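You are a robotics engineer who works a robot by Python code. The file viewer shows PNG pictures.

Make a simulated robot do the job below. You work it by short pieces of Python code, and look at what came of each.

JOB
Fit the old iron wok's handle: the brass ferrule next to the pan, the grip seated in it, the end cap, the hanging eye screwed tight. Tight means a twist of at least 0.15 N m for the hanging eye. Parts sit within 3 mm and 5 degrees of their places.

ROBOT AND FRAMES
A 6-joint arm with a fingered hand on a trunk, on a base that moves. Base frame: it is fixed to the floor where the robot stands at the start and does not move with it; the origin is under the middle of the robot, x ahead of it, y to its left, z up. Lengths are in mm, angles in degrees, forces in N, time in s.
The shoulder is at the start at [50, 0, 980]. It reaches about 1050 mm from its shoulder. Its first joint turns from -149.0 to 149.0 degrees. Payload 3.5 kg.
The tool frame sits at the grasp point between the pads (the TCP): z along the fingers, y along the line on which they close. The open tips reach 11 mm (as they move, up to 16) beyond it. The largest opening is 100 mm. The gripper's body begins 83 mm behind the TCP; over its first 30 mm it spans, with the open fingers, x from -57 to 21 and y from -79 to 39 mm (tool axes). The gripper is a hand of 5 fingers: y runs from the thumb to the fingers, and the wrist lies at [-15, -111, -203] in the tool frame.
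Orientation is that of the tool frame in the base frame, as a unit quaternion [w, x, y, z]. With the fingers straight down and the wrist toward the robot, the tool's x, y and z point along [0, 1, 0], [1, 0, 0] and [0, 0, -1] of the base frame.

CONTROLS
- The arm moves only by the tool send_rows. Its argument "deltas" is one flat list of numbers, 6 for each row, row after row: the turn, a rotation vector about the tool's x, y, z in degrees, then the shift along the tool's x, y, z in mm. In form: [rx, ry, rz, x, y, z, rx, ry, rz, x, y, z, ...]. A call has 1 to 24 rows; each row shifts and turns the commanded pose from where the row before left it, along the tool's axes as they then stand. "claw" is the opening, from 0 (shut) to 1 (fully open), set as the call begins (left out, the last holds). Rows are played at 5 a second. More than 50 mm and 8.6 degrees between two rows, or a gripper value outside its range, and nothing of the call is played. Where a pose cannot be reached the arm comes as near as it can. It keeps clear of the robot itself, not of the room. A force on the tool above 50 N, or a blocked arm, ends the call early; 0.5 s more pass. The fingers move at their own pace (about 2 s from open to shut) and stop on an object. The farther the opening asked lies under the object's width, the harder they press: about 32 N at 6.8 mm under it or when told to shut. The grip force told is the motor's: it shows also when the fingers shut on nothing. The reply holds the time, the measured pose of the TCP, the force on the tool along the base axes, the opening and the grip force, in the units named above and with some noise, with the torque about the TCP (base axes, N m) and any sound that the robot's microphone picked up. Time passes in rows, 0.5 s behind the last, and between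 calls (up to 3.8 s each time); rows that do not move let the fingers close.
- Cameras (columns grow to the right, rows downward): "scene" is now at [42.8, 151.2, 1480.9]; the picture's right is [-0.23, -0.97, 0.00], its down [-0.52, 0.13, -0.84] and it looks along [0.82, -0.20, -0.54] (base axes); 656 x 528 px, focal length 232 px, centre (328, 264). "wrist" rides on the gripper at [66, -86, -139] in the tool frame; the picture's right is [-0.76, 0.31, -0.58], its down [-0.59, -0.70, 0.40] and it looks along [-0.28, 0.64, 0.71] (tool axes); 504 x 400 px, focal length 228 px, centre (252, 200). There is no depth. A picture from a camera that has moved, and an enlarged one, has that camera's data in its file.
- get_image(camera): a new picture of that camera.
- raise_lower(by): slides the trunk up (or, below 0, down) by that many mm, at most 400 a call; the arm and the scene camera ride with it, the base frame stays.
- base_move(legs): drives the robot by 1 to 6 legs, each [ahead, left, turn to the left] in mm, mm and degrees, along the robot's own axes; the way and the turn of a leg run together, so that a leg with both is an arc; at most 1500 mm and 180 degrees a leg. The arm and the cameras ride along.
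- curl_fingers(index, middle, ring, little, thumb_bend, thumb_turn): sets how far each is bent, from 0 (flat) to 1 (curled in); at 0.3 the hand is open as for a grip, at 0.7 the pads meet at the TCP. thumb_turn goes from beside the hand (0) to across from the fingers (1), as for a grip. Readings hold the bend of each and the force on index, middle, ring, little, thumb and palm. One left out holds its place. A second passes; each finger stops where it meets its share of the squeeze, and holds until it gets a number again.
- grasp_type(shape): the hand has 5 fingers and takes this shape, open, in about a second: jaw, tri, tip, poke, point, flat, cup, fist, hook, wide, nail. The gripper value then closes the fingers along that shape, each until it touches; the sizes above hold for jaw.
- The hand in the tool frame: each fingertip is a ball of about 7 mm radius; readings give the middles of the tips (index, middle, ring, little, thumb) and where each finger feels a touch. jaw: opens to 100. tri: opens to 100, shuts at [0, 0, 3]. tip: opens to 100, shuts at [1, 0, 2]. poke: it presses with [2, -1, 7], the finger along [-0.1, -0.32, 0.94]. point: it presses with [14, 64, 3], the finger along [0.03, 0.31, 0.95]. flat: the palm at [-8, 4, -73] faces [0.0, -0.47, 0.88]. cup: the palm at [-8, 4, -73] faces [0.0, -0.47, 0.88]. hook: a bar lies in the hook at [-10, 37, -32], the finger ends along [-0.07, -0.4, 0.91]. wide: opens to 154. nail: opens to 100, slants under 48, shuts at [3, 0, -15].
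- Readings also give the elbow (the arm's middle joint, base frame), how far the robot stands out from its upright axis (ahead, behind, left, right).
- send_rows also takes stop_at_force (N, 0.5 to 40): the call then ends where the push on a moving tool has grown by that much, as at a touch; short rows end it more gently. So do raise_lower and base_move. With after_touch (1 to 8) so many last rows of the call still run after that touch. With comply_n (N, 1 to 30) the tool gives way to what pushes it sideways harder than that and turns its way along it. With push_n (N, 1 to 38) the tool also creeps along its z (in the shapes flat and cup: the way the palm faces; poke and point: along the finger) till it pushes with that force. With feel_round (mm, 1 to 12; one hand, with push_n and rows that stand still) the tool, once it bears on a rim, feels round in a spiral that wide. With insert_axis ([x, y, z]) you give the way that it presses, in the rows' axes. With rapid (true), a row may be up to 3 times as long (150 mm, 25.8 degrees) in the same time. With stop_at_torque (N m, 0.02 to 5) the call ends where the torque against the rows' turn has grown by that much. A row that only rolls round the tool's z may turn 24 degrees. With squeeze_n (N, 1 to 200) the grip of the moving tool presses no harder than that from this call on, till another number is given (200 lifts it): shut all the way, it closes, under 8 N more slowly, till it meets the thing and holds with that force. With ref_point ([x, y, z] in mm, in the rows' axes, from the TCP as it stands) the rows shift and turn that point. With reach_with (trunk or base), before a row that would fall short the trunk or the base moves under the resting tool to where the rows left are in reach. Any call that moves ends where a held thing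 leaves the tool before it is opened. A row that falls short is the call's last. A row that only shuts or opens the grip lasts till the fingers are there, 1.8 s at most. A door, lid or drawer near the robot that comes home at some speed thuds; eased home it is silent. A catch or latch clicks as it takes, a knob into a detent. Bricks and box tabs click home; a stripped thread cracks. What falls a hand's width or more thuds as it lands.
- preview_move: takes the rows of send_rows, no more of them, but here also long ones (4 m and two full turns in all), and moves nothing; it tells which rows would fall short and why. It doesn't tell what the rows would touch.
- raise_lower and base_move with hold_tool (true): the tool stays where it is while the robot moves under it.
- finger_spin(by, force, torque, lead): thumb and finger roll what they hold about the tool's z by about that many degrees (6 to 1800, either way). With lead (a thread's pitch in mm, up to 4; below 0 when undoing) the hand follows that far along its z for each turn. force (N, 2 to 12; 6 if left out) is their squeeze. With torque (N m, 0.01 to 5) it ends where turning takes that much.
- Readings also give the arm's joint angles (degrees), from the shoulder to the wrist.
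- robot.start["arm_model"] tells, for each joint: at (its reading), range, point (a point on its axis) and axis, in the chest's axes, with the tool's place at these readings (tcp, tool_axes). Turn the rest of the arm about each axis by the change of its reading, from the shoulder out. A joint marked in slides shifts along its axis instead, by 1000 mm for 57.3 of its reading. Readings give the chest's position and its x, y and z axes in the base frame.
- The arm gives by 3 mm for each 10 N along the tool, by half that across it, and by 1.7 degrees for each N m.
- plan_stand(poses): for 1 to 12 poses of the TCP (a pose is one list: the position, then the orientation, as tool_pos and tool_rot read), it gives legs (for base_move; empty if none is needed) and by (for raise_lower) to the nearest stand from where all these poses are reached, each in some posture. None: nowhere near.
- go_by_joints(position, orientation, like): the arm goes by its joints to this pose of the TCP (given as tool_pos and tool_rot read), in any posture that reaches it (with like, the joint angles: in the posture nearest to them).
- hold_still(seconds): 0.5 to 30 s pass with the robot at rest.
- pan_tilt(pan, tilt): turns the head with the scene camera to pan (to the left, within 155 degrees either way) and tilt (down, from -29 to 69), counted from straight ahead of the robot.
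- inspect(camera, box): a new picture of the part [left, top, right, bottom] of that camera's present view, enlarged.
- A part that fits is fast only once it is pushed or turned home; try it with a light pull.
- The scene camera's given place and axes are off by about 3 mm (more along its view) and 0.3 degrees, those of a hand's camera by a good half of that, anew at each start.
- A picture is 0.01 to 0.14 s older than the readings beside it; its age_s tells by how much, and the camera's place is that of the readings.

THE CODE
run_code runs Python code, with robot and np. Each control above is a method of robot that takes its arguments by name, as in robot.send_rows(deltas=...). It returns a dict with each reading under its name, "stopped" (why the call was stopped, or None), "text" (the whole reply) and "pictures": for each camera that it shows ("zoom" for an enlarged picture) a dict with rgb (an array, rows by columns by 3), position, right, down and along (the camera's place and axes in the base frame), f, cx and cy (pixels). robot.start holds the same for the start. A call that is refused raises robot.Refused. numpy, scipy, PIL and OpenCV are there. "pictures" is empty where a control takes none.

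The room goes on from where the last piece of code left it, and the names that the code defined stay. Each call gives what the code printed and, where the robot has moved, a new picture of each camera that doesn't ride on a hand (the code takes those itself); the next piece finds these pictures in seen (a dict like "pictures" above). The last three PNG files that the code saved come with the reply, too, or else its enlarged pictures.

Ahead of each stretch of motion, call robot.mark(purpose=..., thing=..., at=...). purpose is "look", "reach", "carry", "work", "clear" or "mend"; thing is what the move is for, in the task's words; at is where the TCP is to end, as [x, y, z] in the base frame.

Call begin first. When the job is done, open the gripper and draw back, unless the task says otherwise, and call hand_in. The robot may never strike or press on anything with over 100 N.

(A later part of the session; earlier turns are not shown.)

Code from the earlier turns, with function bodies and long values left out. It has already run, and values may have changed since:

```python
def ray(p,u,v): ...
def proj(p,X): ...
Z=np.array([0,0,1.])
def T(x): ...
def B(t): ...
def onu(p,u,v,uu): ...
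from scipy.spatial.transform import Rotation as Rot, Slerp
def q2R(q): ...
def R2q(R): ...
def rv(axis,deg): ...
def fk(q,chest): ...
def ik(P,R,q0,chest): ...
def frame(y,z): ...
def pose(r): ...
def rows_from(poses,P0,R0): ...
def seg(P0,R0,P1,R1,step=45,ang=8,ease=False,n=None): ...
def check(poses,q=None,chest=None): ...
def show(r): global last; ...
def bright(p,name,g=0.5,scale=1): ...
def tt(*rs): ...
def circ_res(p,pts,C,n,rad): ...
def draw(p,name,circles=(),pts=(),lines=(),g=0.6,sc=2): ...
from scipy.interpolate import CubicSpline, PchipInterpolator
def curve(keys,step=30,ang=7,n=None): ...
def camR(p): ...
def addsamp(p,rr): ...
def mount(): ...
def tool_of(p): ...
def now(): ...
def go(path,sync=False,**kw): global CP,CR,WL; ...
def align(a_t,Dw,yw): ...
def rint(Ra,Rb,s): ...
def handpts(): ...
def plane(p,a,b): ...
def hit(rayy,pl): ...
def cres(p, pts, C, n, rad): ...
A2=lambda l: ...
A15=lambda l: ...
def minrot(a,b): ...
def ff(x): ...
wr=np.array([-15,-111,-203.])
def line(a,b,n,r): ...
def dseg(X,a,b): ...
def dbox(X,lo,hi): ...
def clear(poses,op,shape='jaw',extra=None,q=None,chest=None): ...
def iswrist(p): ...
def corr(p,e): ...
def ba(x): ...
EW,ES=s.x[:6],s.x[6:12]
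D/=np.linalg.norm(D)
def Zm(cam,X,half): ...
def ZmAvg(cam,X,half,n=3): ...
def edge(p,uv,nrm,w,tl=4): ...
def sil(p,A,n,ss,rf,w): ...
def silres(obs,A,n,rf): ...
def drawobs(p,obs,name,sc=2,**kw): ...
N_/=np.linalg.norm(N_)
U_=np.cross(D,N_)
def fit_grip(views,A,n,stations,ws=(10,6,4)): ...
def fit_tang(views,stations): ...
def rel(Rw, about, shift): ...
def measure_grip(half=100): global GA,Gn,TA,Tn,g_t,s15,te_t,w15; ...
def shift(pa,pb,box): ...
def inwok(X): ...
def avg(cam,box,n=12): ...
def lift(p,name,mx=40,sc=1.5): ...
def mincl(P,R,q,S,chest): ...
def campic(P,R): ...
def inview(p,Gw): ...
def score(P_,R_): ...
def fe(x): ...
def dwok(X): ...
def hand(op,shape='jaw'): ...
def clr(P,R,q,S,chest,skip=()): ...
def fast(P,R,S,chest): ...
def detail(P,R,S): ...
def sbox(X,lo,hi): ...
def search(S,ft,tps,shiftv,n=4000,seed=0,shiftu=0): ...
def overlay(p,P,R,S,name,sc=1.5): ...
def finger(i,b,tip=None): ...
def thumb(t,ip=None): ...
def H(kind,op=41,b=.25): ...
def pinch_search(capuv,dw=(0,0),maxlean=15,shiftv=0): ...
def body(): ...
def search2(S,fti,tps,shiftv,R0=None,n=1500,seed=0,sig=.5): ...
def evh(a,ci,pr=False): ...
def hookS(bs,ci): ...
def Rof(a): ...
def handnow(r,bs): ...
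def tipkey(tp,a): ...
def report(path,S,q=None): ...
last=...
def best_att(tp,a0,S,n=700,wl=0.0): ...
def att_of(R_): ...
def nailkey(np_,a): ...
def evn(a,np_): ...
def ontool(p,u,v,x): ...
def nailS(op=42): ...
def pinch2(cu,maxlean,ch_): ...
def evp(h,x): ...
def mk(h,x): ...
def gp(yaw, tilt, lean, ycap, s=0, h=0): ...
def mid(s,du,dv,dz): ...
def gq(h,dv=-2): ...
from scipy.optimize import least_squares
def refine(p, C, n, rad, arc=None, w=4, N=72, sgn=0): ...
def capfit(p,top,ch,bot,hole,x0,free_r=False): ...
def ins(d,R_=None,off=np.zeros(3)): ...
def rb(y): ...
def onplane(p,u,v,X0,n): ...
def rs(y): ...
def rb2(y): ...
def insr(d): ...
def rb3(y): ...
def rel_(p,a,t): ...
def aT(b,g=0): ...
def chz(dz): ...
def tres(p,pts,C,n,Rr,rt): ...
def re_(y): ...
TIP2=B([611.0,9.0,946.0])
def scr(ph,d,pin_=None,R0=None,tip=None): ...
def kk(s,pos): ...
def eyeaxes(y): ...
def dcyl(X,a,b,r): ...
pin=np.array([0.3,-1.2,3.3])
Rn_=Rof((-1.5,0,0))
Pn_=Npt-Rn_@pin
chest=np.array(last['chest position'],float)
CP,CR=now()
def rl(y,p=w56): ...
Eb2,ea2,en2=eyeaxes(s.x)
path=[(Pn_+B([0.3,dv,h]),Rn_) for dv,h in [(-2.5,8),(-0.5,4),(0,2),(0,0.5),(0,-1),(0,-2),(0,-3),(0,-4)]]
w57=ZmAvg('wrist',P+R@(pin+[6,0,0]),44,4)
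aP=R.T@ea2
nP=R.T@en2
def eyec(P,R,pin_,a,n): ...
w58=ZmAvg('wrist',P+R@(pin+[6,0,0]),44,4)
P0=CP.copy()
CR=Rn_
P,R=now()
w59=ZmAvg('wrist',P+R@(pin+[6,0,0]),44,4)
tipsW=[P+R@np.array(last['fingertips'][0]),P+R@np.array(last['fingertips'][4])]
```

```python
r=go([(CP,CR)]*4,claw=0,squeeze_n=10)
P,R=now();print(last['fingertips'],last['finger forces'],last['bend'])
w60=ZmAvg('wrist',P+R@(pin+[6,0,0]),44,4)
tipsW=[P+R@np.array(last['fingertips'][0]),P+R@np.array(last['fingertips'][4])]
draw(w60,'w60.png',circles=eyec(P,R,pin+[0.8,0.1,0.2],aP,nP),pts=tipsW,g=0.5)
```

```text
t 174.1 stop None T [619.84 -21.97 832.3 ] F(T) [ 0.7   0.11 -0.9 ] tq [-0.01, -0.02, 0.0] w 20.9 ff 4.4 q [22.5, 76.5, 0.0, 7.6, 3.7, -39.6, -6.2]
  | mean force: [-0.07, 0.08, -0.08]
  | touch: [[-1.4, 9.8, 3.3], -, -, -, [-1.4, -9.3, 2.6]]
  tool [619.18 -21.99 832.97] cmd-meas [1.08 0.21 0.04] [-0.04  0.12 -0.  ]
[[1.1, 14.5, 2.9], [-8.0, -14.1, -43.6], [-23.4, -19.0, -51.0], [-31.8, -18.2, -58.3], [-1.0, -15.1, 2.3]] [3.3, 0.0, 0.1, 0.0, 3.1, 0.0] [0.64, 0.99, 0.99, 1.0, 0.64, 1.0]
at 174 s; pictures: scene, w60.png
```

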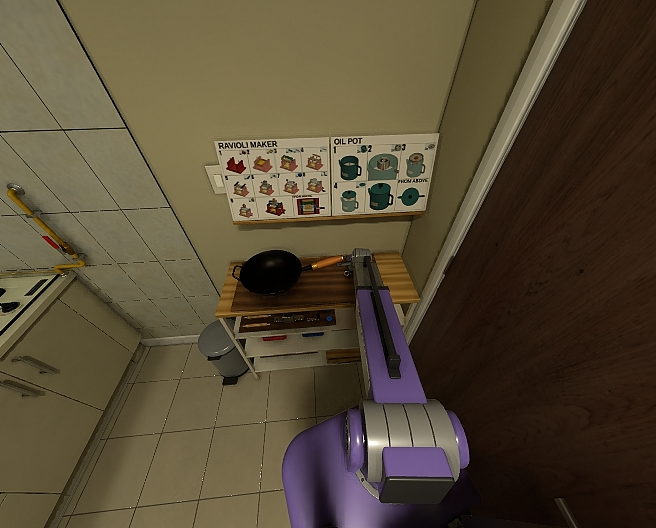

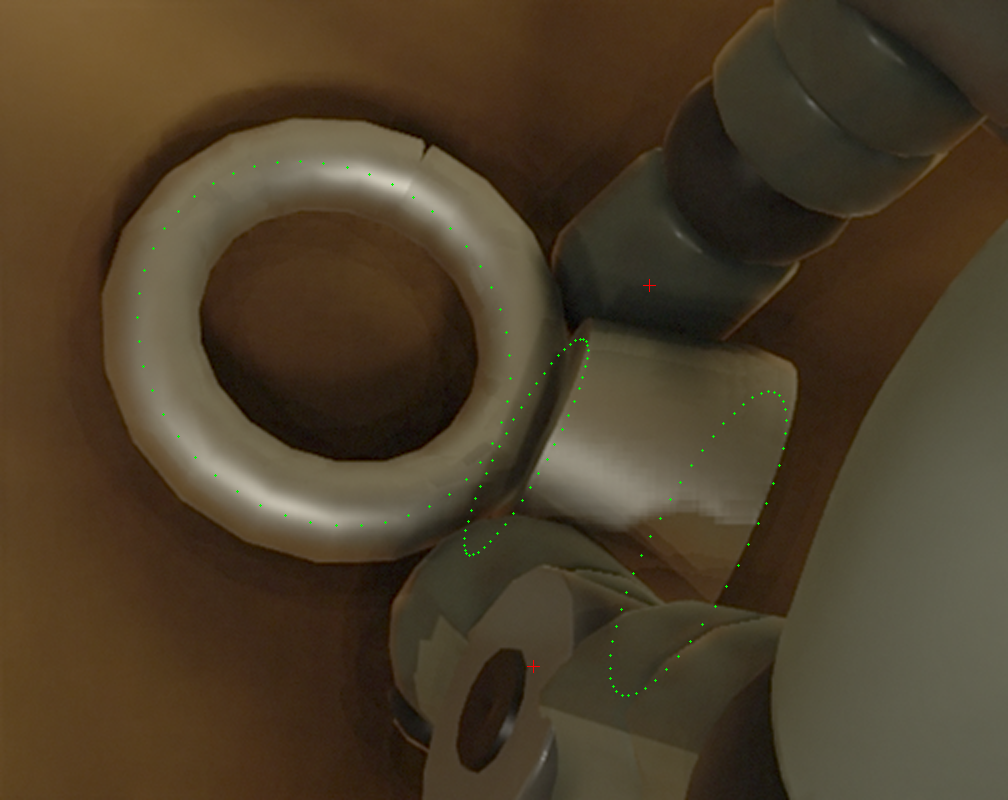

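```python
r=go([(CP,CR)]*4,claw=0,squeeze_n=17)
P,R=now();print(last['fingertips'],last['finger forces'],last['bend'])
w61=ZmAvg('wrist',P+R@(pin+[6,0,0]),44,4)
tipsW=[P+R@np.array(last['fingertips'][0]),P+R@np.array(last['fingertips'][4])]
draw(w61,'w61.png',circles=eyec(P,R,pin+[0.8,0.1,0.2],aP,nP),pts=tipsW,g=0.5)
```

```text
t 175.0 stop None T [619.94 -21.94 832.3 ] F(T) [-0.38 -0.12  0.6 ] tq [0.01, -0.01, 0.01] w 18.8 ff 7.4 q [22.5, 76.5, 0.0, 7.6, 3.7, -39.6, -6.2]
  | mean force: [0.22, 0.28, -0.39]
  | touch: [[0.4, 9.3, 3.0], -, -, -, [-0.8, -8.9, 3.7]]
  tool [619.19 -22.   832.86] cmd-meas [1.07 0.22 0.15] [-0.04  0.12 -0.  ]
[[0.6, 13.4, 3.6], [-8.5, -14.5, -48.3], [-23.1, -18.5, -55.1], [-32.1, -16.8, -62.1], [-0.1, -13.9, 3.2]] [6.9, 0.0, 0.0, 0.1, 6.7, 0.1] [0.65, 1.0, 1.0, 1.0, 0.65, 1.0]
at 175 s; pictures: scene, w61.png
```

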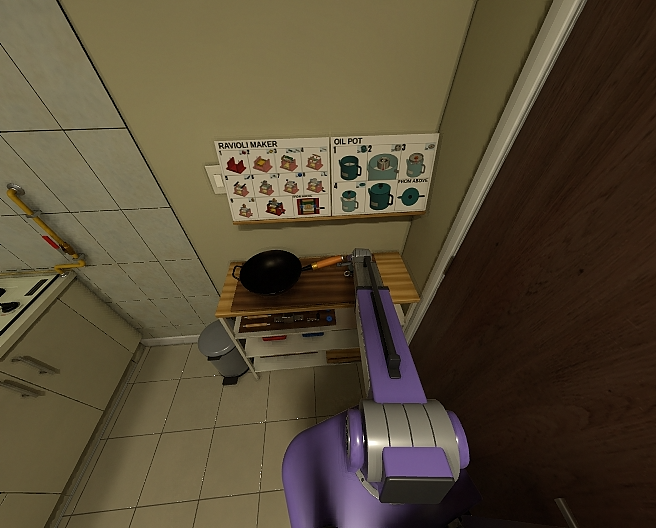

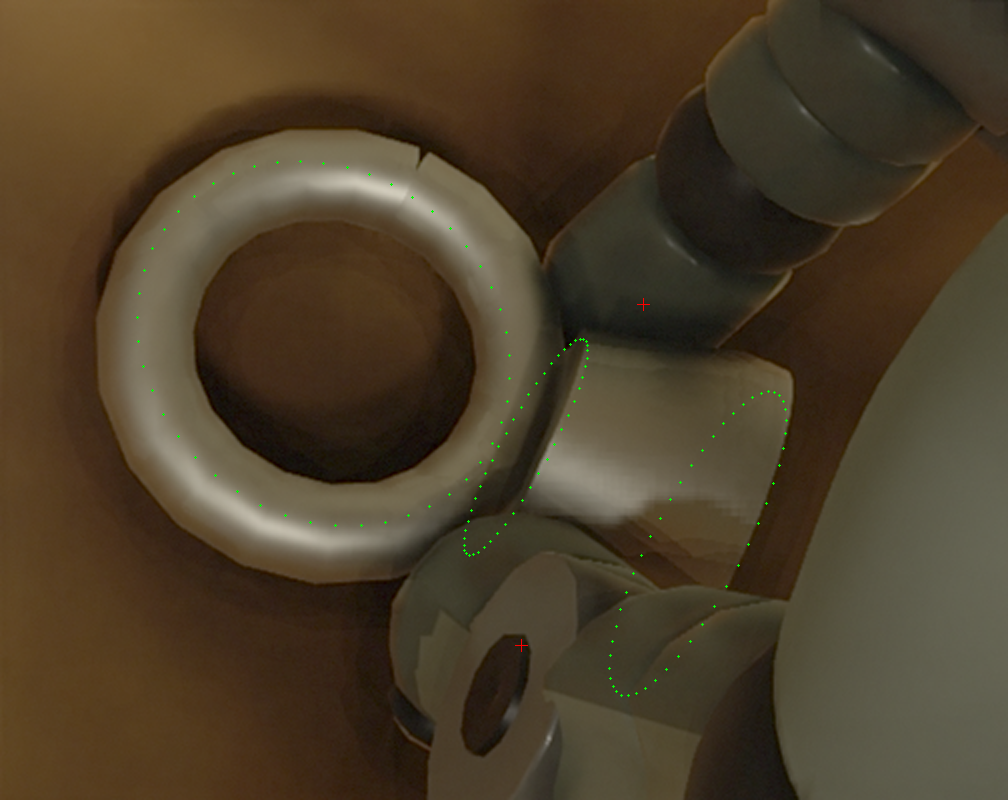

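```python
r=show(robot.hold_still(seconds=1.5))
P,R=now();print(last['fingertips'],last['finger forces'],last['bend'])
w62=ZmAvg('wrist',P+R@(pin+[6,0,0]),44,5)
s62=ZmAvg('scene',P+R@(pin+[8,0,0]),10,5)
draw(w62,'w62.png',circles=eyec(P,R,pin+[0.8,0.1,0.2],aP,nP),g=0.5);draw(s62,'s62.png',g=0.55,sc=1.5)
```

```text
t 176.5 stop None T [619.94 -21.94 832.3 ] F(T) [ 0.02  0.95 -0.7 ] tq [0.01, 0.01, 0.03] w 18.8 ff 7.8 q [22.5, 76.5, 0.0, 7.6, 3.7, -39.6, -6.2]
  | mean force: [-0.23, 0.01, -0.32]
  | touch: [[0.0, 9.0, 2.9], -, -, -, [-1.6, -8.6, 4.7]]
[[0.6, 13.4, 3.6], [-7.7, -14.8, -49.1], [-23.1, -18.5, -55.1], [-32.1, -16.8, -62.1], [-0.1, -13.9, 3.2]] [7.1, 0.1, 0.0, 0.1, 6.7, 0.1] [0.65, 1.0, 1.0, 1.0, 0.65, 1.0]
at 177 s; pictures: scene, w62.png, s62.png
```

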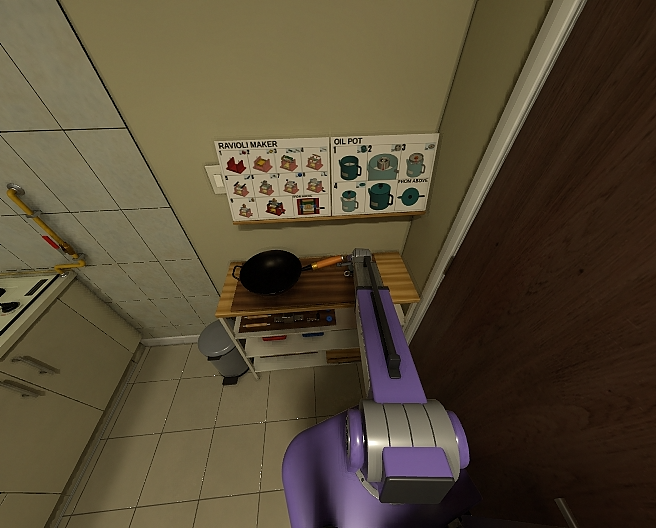

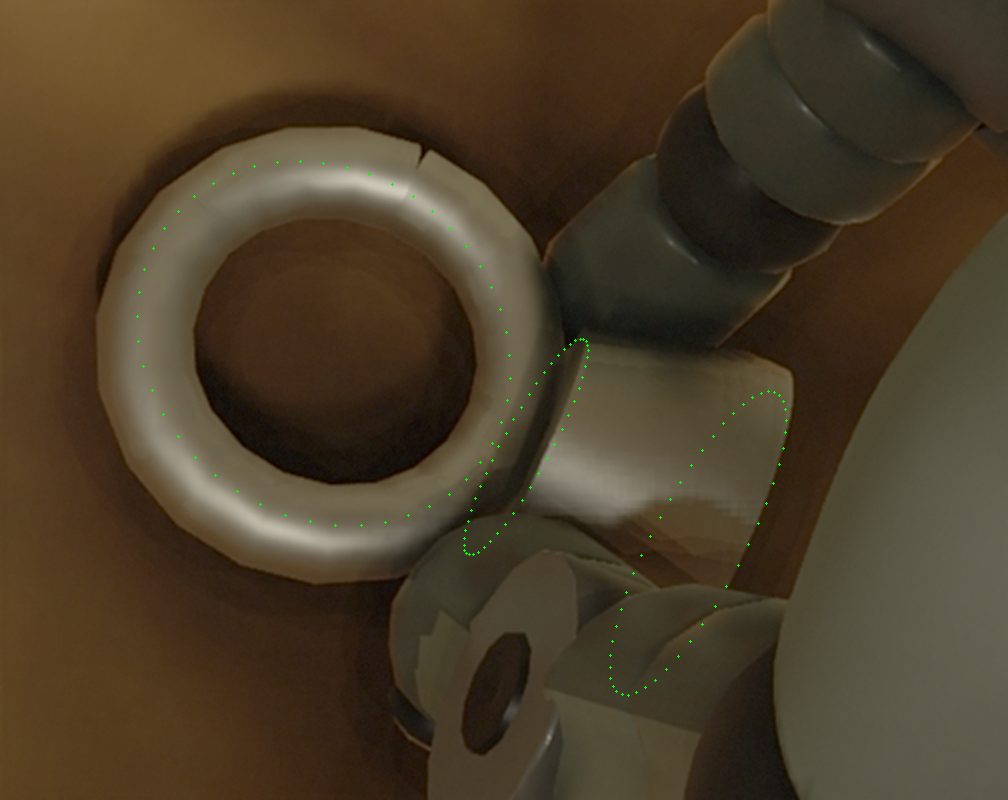

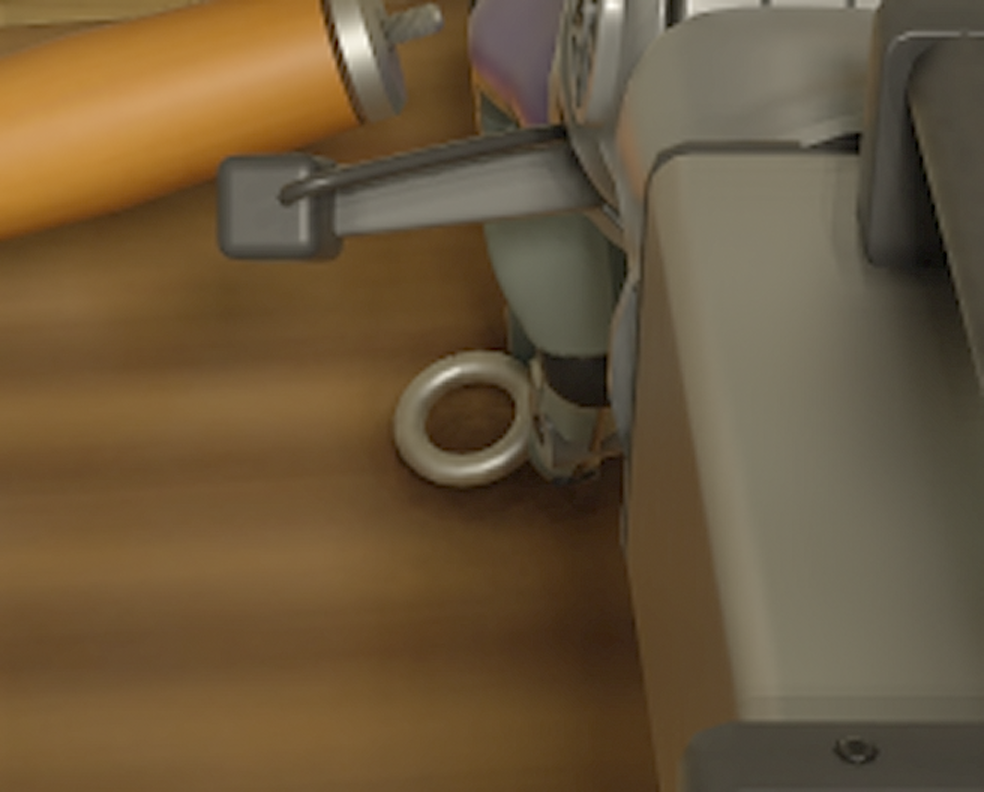

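```python
from scipy.ndimage import map_coordinates,gaussian_filter
def snap(p,pts,ctr,w=2.5):
    # move hand-picked points to the strongest nearby edge along the ray from ctr
    g=gaussian_filter(((p['rgb']/255.)**0.5).astype('float32'),(0.7,0.7,0));out=[]
    for q in pts:
        nn=q-ctr;nn=nn/np.linalg.norm(nn);s=np.linspace(-w,w,41)
        v_=np.stack([map_coordinates(g[...,c],[q[1]+s*nn[1]-.5,q[0]+s*nn[0]-.5],order=1) for c in range(3)],1)
        d_=np.linalg.norm(np.gradient(gaussian_filter(v_,(2,0)),axis=0),axis=1);i=np.argmax(d_)
        out.append(q+s[i]*nn if 0<i<40 else q)
    return np.array(out)
def conesil(p,pts,Eb_,a,h=13.8,r0=11.3,r1=8.05):
    out=[]
    for q in pts:
        o,d=ray(p,*q);t=(Eb_-o)@d+np.linspace(-25,25,501);X=o+t[:,None]*d-Eb_;s=-(X@a)
        out.append(((np.linalg.norm(X+s[:,None]*a,axis=1)-(r0+(r1-r0)*s/h))*0.973).min())
    return np.array(out)
def inhand(y):
    a=np.array([-1,y[3],y[4]]);a/=np.linalg.norm(a);n=np.array([0,y[5],1.]);n-=a*(n@a);n/=np.linalg.norm(n);return y[:3],a,n
ringO=A2([(96,340),(112,250),(165,180),(230,143),(285,127),(345,126),(400,137),(470,175),(520,225),(112,430),(150,500),(220,552),(290,577),(345,582),(395,577)])
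ringI=A2([(194,345),(208,285),(255,235),(300,219),(345,218),(410,238),(455,285),(476,350),(470,415),(435,463),(370,483),(300,477),(240,442),(203,390)])
ctr=np.array([335,352])/2
ringO=snap(w62,ringO,ctr);ringI=snap(w62,ringI,ctr)
nb=snap(w62,A2([(793,385),(791,420),(780,470),(760,525),(738,572)]),np.array([600,420])/2)
ntp=A2([(583,345),(572,400),(552,450),(527,495)])
cs=A2([(740,350),(770,360)])
sO=snap(s62,A15([(393,424),(415,374),(450,354),(480,351),(403,458),(430,480),(462,487),(500,477)]),np.array([471,418])/1.5,w=2)
sI=snap(s62,A15([(427,421),(445,392),(475,384),(505,393),(515,415),(500,443),(468,452),(440,444)]),np.array([471,418])/1.5,w=2)
def rl(y):
    b,a,n=inhand(y);Eb_,a,n=P+R@b,R@a,R@n;sh=s62['right']*y[6]+s62['down']*y[7]
    return np.r_[tres(w62,np.r_[ringO,ringI],Eb_-a*28.8,n,13.06,y[8]),cres(w62,nb,Eb_,a,11.3),cres(w62,ntp,Eb_-a*13.8,a,8.05)*.5,conesil(w62,cs,Eb_,a)*.5,
       tres(s62,np.r_[sO,sI],Eb_-a*28.8+sh,n,13.06,y[9])*.5,y[6]*.02,y[7]*.02]
for y0 in ([-9,0,1.5,0.05,-.2,0.1,0,0,3.26,3.26],[-9,0,1.5,0.05,-.1,0.25,0,0,3.26,3.26]):
    s=least_squares(rl,y0,x_scale=[1,1,1,.05,.05,.05,1,1,.3,.3],loss='soft_l1',f_scale=.15,diff_step=None)
    print(s.x.round(3),np.sqrt(np.mean(s.fun**2)))
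J=s.jac;print(np.sqrt(np.diag(np.linalg.inv(J.T@J)))*0.15)
bT,aE,nE=inhand(s.x)
def eyeC(P,R,b,a,n,sh=0): e=P+R@b+sh;return [(e,R@a,11.3),(e-R@a*13.8,R@a,8.05),(e-R@a*28.8,R@n,13.06)]
draw(w62,'w62o.png',circles=eyeC(P,R,bT,aE,nE),g=0.5)
```

```text
[-9.97  1.94  1.92  0.06 -0.29  0.05 -0.61  0.21  3.16  3.28] 0.13418891204542238
[-9.96  1.93  1.91  0.06 -0.29  0.05 -0.61  0.21  3.16  3.28] 0.13415668460423158
[0.17 0.43 0.54 0.01 0.01 0.01 0.19 0.14 0.03 0.09]
at 177 s; pictures: w62o.png
```

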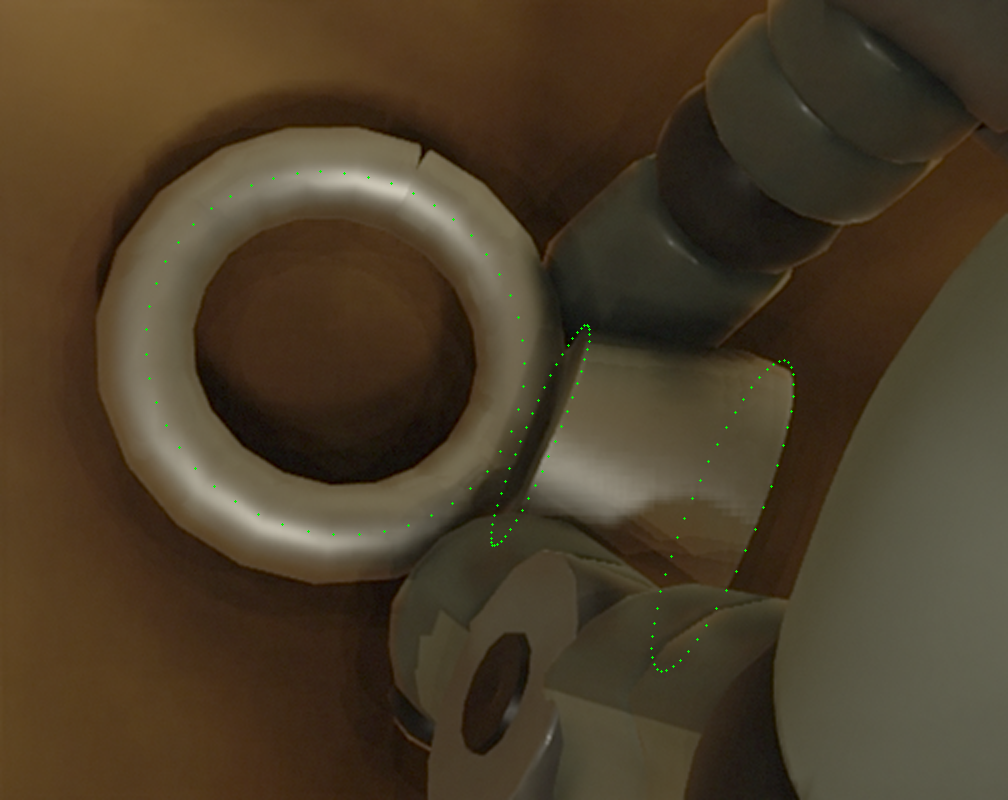

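```python
def Rth(th,b=None,a=None):
    b=bT if b is None else b;a=aE if a is None else a
    wdir=np.cos(np.radians(th))*N_-np.sin(np.radians(th))*U_
    wt=wr-b;wt=wt-a*(wt@a)
    return frame(wdir,D)@frame(wt,a).T
def mnt(th,d): R_=Rth(th);return (TIP2+D*d-R_@bT,R_)
Sp=H('tip',14)
q=[20,85,0,5,-25,-100,-160];QS={}
for th in range(0,121,10):
    P_,R_=mnt(th,2);q,e=ik(P_,R_,q,chest);c=clr(P_,R_,q,Sp,chest,skip=('eye','tang'));QS[th]=q
    print(th,np.r_[q[:2].round(),q[3].round(1),q[4:].round()],{k_:round(v_) for k_,v_ in c.items() if v_<40})
```

```text
0 [   8.    87.    12.9  -27.   -99.  -160. ] {'ledge': 0, 'grip': 4, 'cap': 4}
10 [   8.    87.    10.7  -29.   -90.  -157. ] {'ledge': 39, 'grip': 4, 'cap': 4}
20 [   7.    85.     8.5  -31.   -79.  -154. ] {'grip': 4, 'cap': 4}
30 [   7.    84.     6.6  -34.   -68.  -151. ] {'grip': 4, 'cap': 4}
40 [   7.    81.     4.8  -38.   -57.  -146. ] {'grip': 4, 'cap': 4}
50 [   8.    78.     3.5  -45.   -45.  -138. ] {'grip': 4, 'cap': 4}
60 [   8.    74.     2.6  -58.   -34.  -125. ] {'grip': 4, 'cap': 4}
70 [   9.    70.     2.2  -80.   -26.  -102. ] {'grip': 4, 'cap': 4}
80 [  11.    66.     2.4 -113.   -24.   -68. ] {'grip': 4, 'cap': 4}
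90 [  12.    62.     3.1 -142.   -29.   -40. ] {'grip': 4, 'cap': 4}
100 [  14.    58.     4.3 -159.   -39.   -23. ] {'grip': 4, 'cap': 4}
110 [  15.    56.     5.9 -169.   -49.   -13. ] {'board': 30, 'grip': 4, 'cap': 4}
120 [  16.    54.     7.8 -175.   -60.    -7. ] {'board': 1, 'grip': 4, 'cap': 4}
at 177 s; pictures: none, as the robot has not moved
```

```python
Pf,Rf=mnt(98,-18);qf,_=ik(Pf,Rf,QS[100],chest);qs,_=ik(CP,CR,last['joint angles'],chest);print(qs.round(),qf.round())
e0=T(CP+CR@bT);e1=T(Pf+Rf@bT)
pos=PchipInterpolator([0,.12,.4,.75,1],[e0,e0+[-2,-12,10],[602,-52,875],[604,-32,925],e1])
def posed(s,qg):
    qw=qs[4:]+(qf[4:]-qs[4:])*np.interp(s,[0,.08,1],[0,.03,1]);qw[1]+=8*np.sin(np.pi*s)
    def f(x):
        p,Rr,_=fk(np.r_[x[0],x[1],0,x[2],qw],chest);return T(p+Rr@bT)-pos(s)
    x=least_squares(f,qg[[0,1,3]]).x;q=np.r_[x[0],x[1],0,x[2],qw];p,Rr,_=fk(q,chest);return p,Rr,q
path=[];q=qs;prev=(CP,CR);n_=30
for s_ in np.arange(1,n_+1)/n_:
    p,Rr,q=posed(s_,q);path.append((p,Rr));c=clr(p,Rr,q,np.r_[Sp,[list(bT-aE*28.8)+[16.4],list(bT-aE*6)+[12]]],chest,skip=('eye',))
    print(T(p).round(),np.r_[q[:2].round(),q[3].round(1),q[4:].round()],round(np.degrees(Rot.from_matrix(prev[1].T@Rr).magnitude()),1),{k_:round(v_) for k_,v_ in c.items() if v_<25});prev=(p,Rr)
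path[-1]=(Pf,Rf)
```

```text
[ 23.  76.   0.   8.   4. -39.  -6.] [  16.   60.    0.    4. -160.  -36.  -23.]
[620. -26. 835.] [ 22.   76.    7.5   2.  -39.   -6. ] 2.4 {'tang': 14, 'board': 0, 'cap': 17}
[619. -30. 837.] [ 22.   76.    7.3  -0.  -38.   -6. ] 2.4 {'tang': 14, 'board': 2, 'cap': 17}
[618. -33. 840.] [ 21.   76.    7.1  -5.  -37.   -7. ] 5.0 {'tang': 10, 'board': 3, 'cap': 13}
[617. -35. 842.] [ 20.   76.    6.8 -10.  -36.   -7. ] 6.7 {'tang': 4, 'board': 3, 'grip': 18, 'cap': 5}
[614. -36. 844.] [ 19.   76.    6.5 -16.  -35.   -8. ] 6.7 {'tang': 0, 'board': 5, 'grip': 11, 'cap': -2}
[611. -38. 847.] [ 18.   76.    6.2 -22.  -34.   -9. ] 6.7 {'tang': 2, 'board': 6, 'grip': 5, 'cap': -8}
[608. -40. 850.] [ 17.   75.    5.9 -28.  -33.   -9. ] 6.7 {'tang': 1, 'board': 8, 'grip': 1, 'cap': -8}
[605. -42. 853.] [ 16.   75.    5.5 -33.  -33.  -10. ] 6.7 {'tang': 1, 'board': 10, 'grip': 0, 'cap': -7}
[601. -44. 857.] [ 15.   74.    5.2 -39.  -32.  -10. ] 6.6 {'tang': -3, 'board': 13, 'grip': 1, 'cap': -8}
[599. -45. 860.] [ 14.   73.    4.9 -45.  -31.  -11. ] 6.6 {'tang': -3, 'board': 17, 'grip': 0, 'cap': -7}
[597. -47. 864.] [ 14.   73.    4.7 -51.  -31.  -12. ] 6.6 {'tang': -12, 'board': 20, 'grip': 0, 'cap': -14}
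[596. -48. 868.] [ 13.   72.    4.5 -56.  -30.  -12. ] 6.6 {'tang': -12, 'board': 24, 'grip': -3, 'cap': -11}
[595. -48. 872.] [ 13.   71.    4.3 -62.  -30.  -13. ] 6.6 {'tang': -9, 'grip': -6, 'cap': -16}
[595. -49. 877.] [ 12.   70.    4.2 -68.  -30.  -13. ] 6.5 {'tang': -6, 'grip': -11, 'cap': -19}
[595. -49. 882.] [ 12.   70.    4.1 -74.  -30.  -14. ] 6.5 {'tang': -2, 'grip': -13, 'cap': -15}
[595. -48. 887.] [ 11.   69.    3.9 -79.  -30.  -15. ] 6.5 {'tang': 2, 'grip': -12, 'cap': -12}
[595. -47. 892.] [ 11.   68.    3.8 -85.  -30.  -15. ] 6.5 {'tang': 5, 'grip': -8, 'cap': -8}
[596. -46. 897.] [ 11.   67.    3.7 -91.  -30.  -16. ] 6.4 {'tang': 7, 'grip': -5, 'cap': -6}
[596. -44. 902.] [ 11.   66.    3.6 -97.  -30.  -16. ] 6.4 {'tang': 8, 'grip': -3, 'cap': -5}
[596. -43. 908.] [  10.    66.     3.6 -102.   -30.   -17. ] 6.4 {'tang': 9, 'grip': -1, 'cap': -4}
[597. -41. 913.] [  11.    65.     3.5 -108.   -30.   -17. ] 6.3 {'tang': 10, 'grip': 0, 'cap': -3}
[597. -39. 918.] [  11.    64.     3.5 -114.   -31.   -18. ] 6.3 {'tang': 12, 'grip': 1, 'cap': -1}
[598. -37. 922.] [  11.    63.     3.4 -120.   -31.   -19. ] 6.2 {'tang': 14, 'grip': 2, 'cap': 1}
[599. -35. 927.] [  11.    63.     3.4 -125.   -32.   -19. ] 6.2 {'tang': 16, 'grip': 3, 'cap': 3}
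[600. -33. 932.] [  12.    62.     3.4 -131.   -32.   -20. ] 6.1 {'tang': 18, 'grip': 5, 'cap': 5}
[601. -30. 936.] [  13.    61.     3.5 -137.   -33.   -20. ] 6.1 {'tang': 19, 'grip': 6, 'cap': 6}
[602. -28. 940.] [  13.    61.     3.5 -142.   -34.   -21. ] 6.0 {'tang': 20, 'grip': 8, 'cap': 7}
[604. -24. 945.] [  14.    60.     3.6 -148.   -34.   -22. ] 6.0 {'tang': 18, 'grip': 8, 'cap': 7}
[605. -21. 949.] [  15.    60.     3.7 -154.   -35.   -22. ] 6.0 {'tang': 15, 'grip': 9, 'cap': 5}
[607. -17. 953.] [  16.    60.     3.8 -160.   -36.   -23. ] 5.9 {'tang': 12, 'grip': 9, 'cap': 4}
at 177 s; pictures: none, as the robot has not moved
```

```python
Pf,Rf=mnt(98,-22);qf,_=ik(Pf,Rf,QS[100],chest);e1=T(Pf+Rf@bT)
pos=PchipInterpolator([0,.12,.3,.55,.8,1],[e0,e0+[-10,-20,12],[585,-82,866],[578,-80,897],[592,-48,934],e1])
path=[];q=qs;prev=(CP,CR);n_=28
for s_ in np.arange(1,n_+1)/n_:
    p,Rr,q=posed(s_,q);path.append((p,Rr));c=clr(p,Rr,q,np.r_[Sp,[list(bT-aE*28.8)+[10],list(bT-aE*6)+[12]]],chest,skip=('eye',))
    print(T(p).round(),np.r_[q[:2].round(),q[3].round(1),q[4:].round()],round(np.degrees(Rot.from_matrix(prev[1].T@Rr).magnitude()),1),{k_:round(v_) for k_,v_ in c.items() if v_<25});prev=(p,Rr)
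path[-1]=(Pf,Rf)
print(robot.preview_move(deltas=rows_from(path[:24],CP,CR))['text'][:400])
```

```text
[618. -28. 836.] [ 23.   76.    7.3   1.  -39.   -6. ] 2.6 {'tang': 16, 'board': 8, 'cap': 19}
[615. -34. 839.] [ 22.  76.   7.  -1. -38.  -6.] 2.6 {'tang': 17, 'board': 10, 'cap': 20}
[611. -40. 842.] [ 22.   76.    6.6  -6.  -37.   -7. ] 6.0 {'tang': 14, 'board': 11, 'cap': 17}
[606. -46. 845.] [ 21.   76.    6.2 -12.  -36.   -8. ] 7.0 {'tang': 12, 'board': 12, 'cap': 13}
[600. -54. 848.] [ 20.   76.    5.7 -18.  -35.   -8. ] 7.0 {'tang': 13, 'board': 14, 'cap': 11}
[593. -63. 852.] [ 20.   75.    5.2 -25.  -34.   -9. ] 6.9 {'tang': 17, 'board': 17, 'cap': 12}
[586. -70. 855.] [ 19.   75.    4.7 -31.  -33.   -9. ] 7.0 {'tang': 21, 'board': 19, 'cap': 14}
[581. -74. 859.] [ 18.   74.    4.3 -37.  -32.  -10. ] 7.0 {'tang': 25, 'board': 22, 'cap': 17}
[579. -75. 863.] [ 17.  73.   4. -43. -32. -11.] 7.1 {'tang': 25, 'cap': 19}
[577. -76. 867.] [ 16.   73.    3.8 -49.  -31.  -11. ] 7.1 {'tang': 22, 'cap': 19}
[575. -77. 870.] [ 16.   72.    3.5 -55.  -30.  -12. ] 7.1 {'tang': 19, 'cap': 17}
[573. -78. 874.] [ 15.   71.    3.3 -62.  -30.  -12. ] 7.1 {'tang': 17, 'cap': 16}
[572. -79. 879.] [ 15.   70.    3.1 -68.  -30.  -13. ] 7.0 {'tang': 17, 'cap': 12}
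[571. -79. 883.] [ 14.  69.   3. -74. -30. -14.] 7.0 {'tang': 20, 'grip': 23, 'cap': 11}
[571. -80. 888.] [ 14.   68.    2.8 -80.  -29.  -14. ] 6.9 {'tang': 25, 'grip': 23, 'cap': 13}
[571. -80. 893.] [ 14.   67.    2.7 -86.  -29.  -15. ] 6.9 {'grip': 24, 'cap': 17}
[572. -79. 898.] [ 13.   66.    2.6 -92.  -30.  -15. ] 6.9 {'grip': 25, 'cap': 19}
[574. -76. 904.] [ 13.   66.    2.6 -99.  -30.  -16. ] 6.9 {'cap': 20}
[576. -72. 910.] [  13.    65.     2.6 -105.   -30.   -17. ] 6.9 {'cap': 19}
[579. -67. 917.] [  13.    64.     2.6 -111.   -30.   -17. ] 6.8 {'cap': 17}
[582. -62. 923.] [  13.    63.     2.6 -117.   -31.   -18. ] 6.8 {'grip': 25, 'cap': 14}
[585. -57. 928.] [  13.    63.     2.7 -123.   -31.   -19. ] 6.7 {'grip': 22, 'cap': 13}
[588. -52. 933.] [  13.    62.     2.8 -130.   -32.   -19. ] 6.6 {'grip': 20, 'cap': 13}
[591. -47. 938.] [  14.    61.     2.9 -136.   -33.   -20. ] 6.6 {'grip': 19, 'cap': 13}
[594. -41. 942.] [  14.    61.     3.1 -142.   -33.   -20. ] 6.6 {'grip': 17, 'cap': 13}
[598. -35. 946.] [  15.    60.     3.3 -148.   -34.   -21. ] 6.5 {'tang': 24, 'grip': 15, 'cap': 12}
[602. -28. 950.] [  15.    60.     3.5 -154.   -35.   -22. ] 6.5 {'tang': 20, 'grip': 14, 'cap': 10}
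[607. -21. 954.] [  16.    60.     3.7 -160.   -35.   -22. ] 6.4 {'tang': 16, 'grip': 10, 'cap': 5}
every row is in reach
fingertips at the last pose, as now bent (base frame): [[559.0, -223.0, 928.0], [518.0, -180.0, 927.0], [521.0, -164.0, 932.0], [523.0, -153.0, 929.0], [543.0, -219.0, 950.0]]
at 177 s; pictures: scene
```

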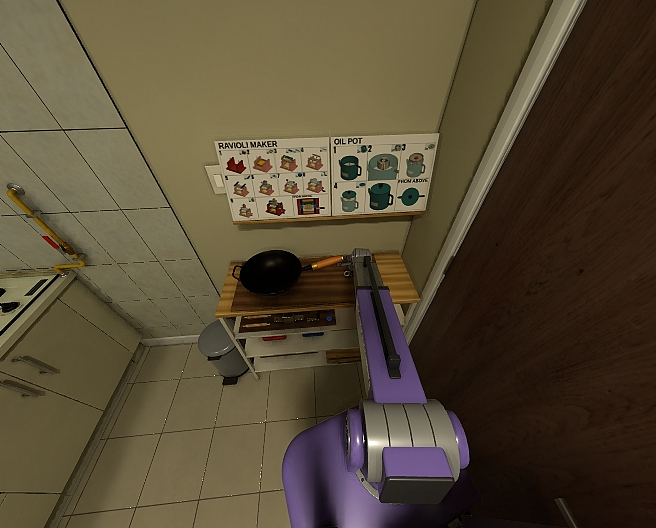

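```python
robot.mark(purpose='carry',thing='hanging eye',at=[float(a) for a in mnt(98,0)[0]])
r=go(path[:20])
if r['stopped'] is None: r=go(path[20:])
P,R=now();print(last['fingertips'],last['finger forces'])
w63=ZmAvg('wrist',P+R@(bT+aE*0),64,5); s63=ZmAvg('scene',TIP2-D*18,11,6)
draw(w63,'w63.png',circles=eyeC(P,R,bT,aE,nE),pts=[TIP2],g=0.55); draw(s63,'s63.png',g=0.6,sc=2)
```

```text
t 181.5 stop None T [577.05 -67.56 916.9 ] F(T) [ 0.01  0.32 -0.5 ] tq [0.01, 0.02, 0.02] w 18.9 ff 7.9 q [13.0, 64.3, 0.0, 2.5, -110.8, -29.8, -17.7]
  | touch: [[-0.3, 9.9, 3.6], -, -, -, [-0.3, -7.2, 3.9]]
  tool [578.08 -69.75 917.05] cmd-meas [ 0.66  2.47 -0.38] [0.11 0.1  0.09]
t 183.7 stop None T [605.54 -22.08 954.6 ] F(T) [-0.95  0.02  0.  ] tq [-0.01, 0.0, 0.0] w 18.6 ff 7.6 q [16.3, 59.8, 0.0, 3.7, -161.1, -35.3, -21.5]
  | touch: [[-0.3, 9.1, 4.0], -, -, -, [-0.9, -8.2, 3.6]]
  tool [606.04 -23.19 955.79] cmd-meas [ 0.53  2.02 -1.88] [-0.09  0.02 -0.09]
[[0.6, 13.4, 3.6], [-7.7, -14.8, -49.1], [-23.1, -18.5, -55.1], [-32.1, -16.8, -62.1], [1.1, -13.4, 3.2]] [7.0, 0.1, 0.0, 0.1, 6.3, 0.0]
at 184 s; pictures: scene, w63.png, s63.png
```

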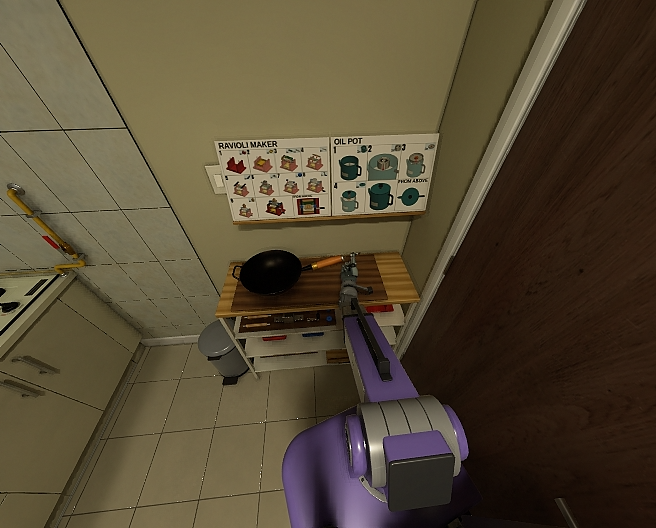

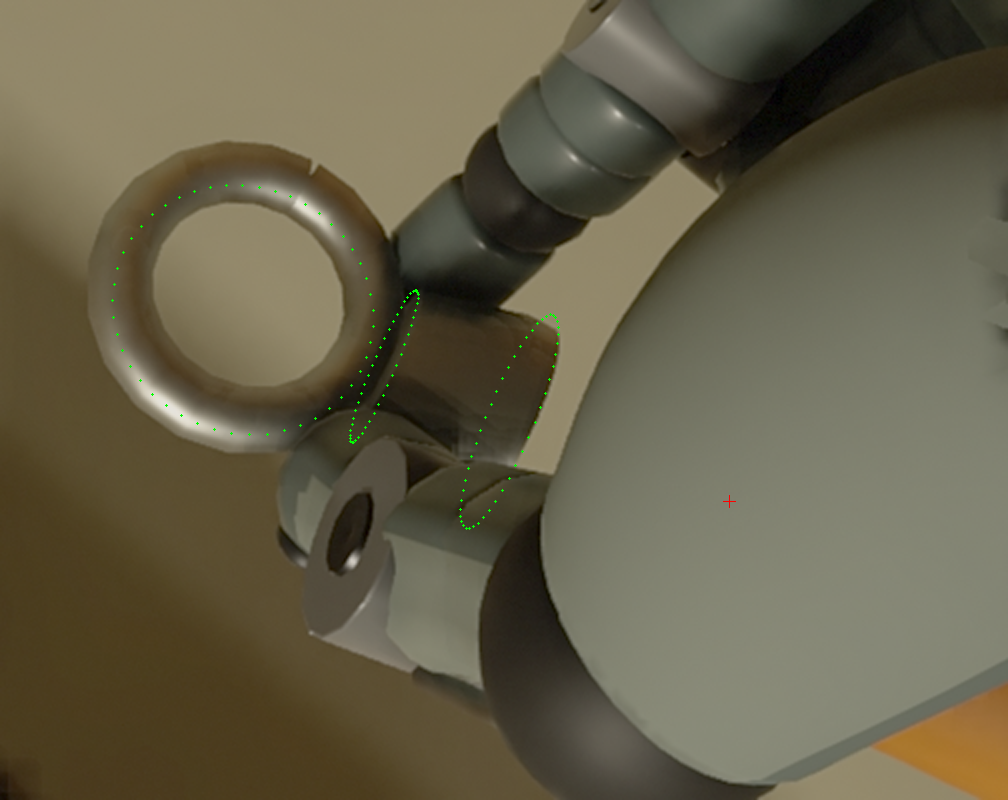

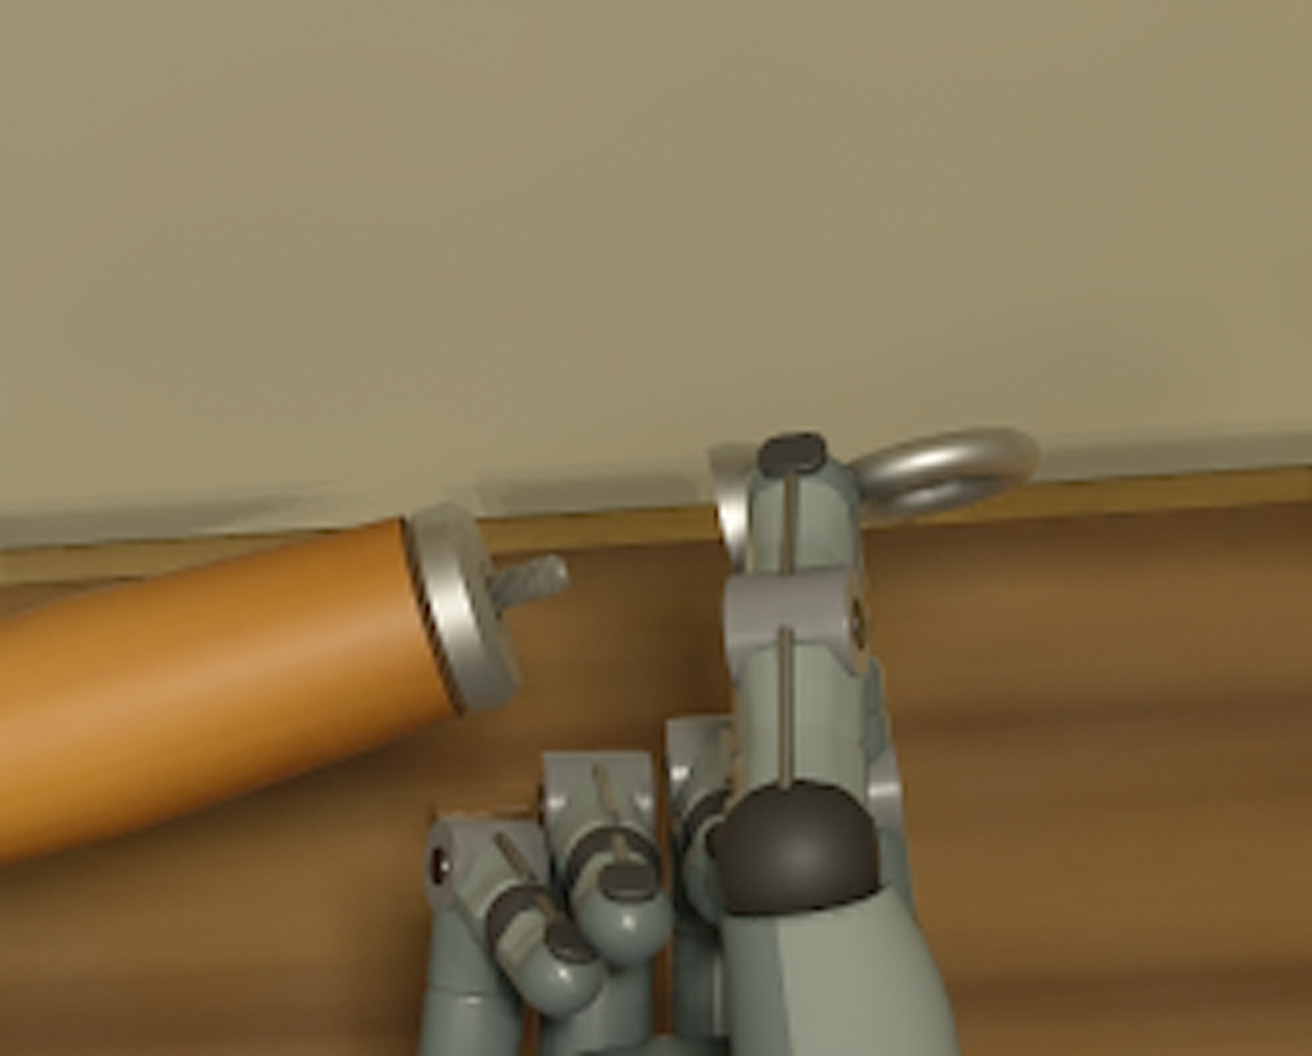

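```python
w64=ZmAvg('wrist',P+R@(bT-aE*14),40,6)
s64=ZmAvg('scene',TIP2-D*18,7.5,8)
wf=corr(robot.get_image(camera='wrist')['pictures']['wrist'],EW)
draw(w64,'w64.png',g=0.55);draw(s64,'s64.png',g=0.65,sc=2)
draw(wf,'wf.png',g=0.55,pts=[TIP2,TIP2+D*20,TIP2+D*60,TIP2+D*100,TIP2+D*140])
print(s64['f'])
```

```text
3718.7
at 184 s; pictures: w64.png, s64.png, wf.png
```

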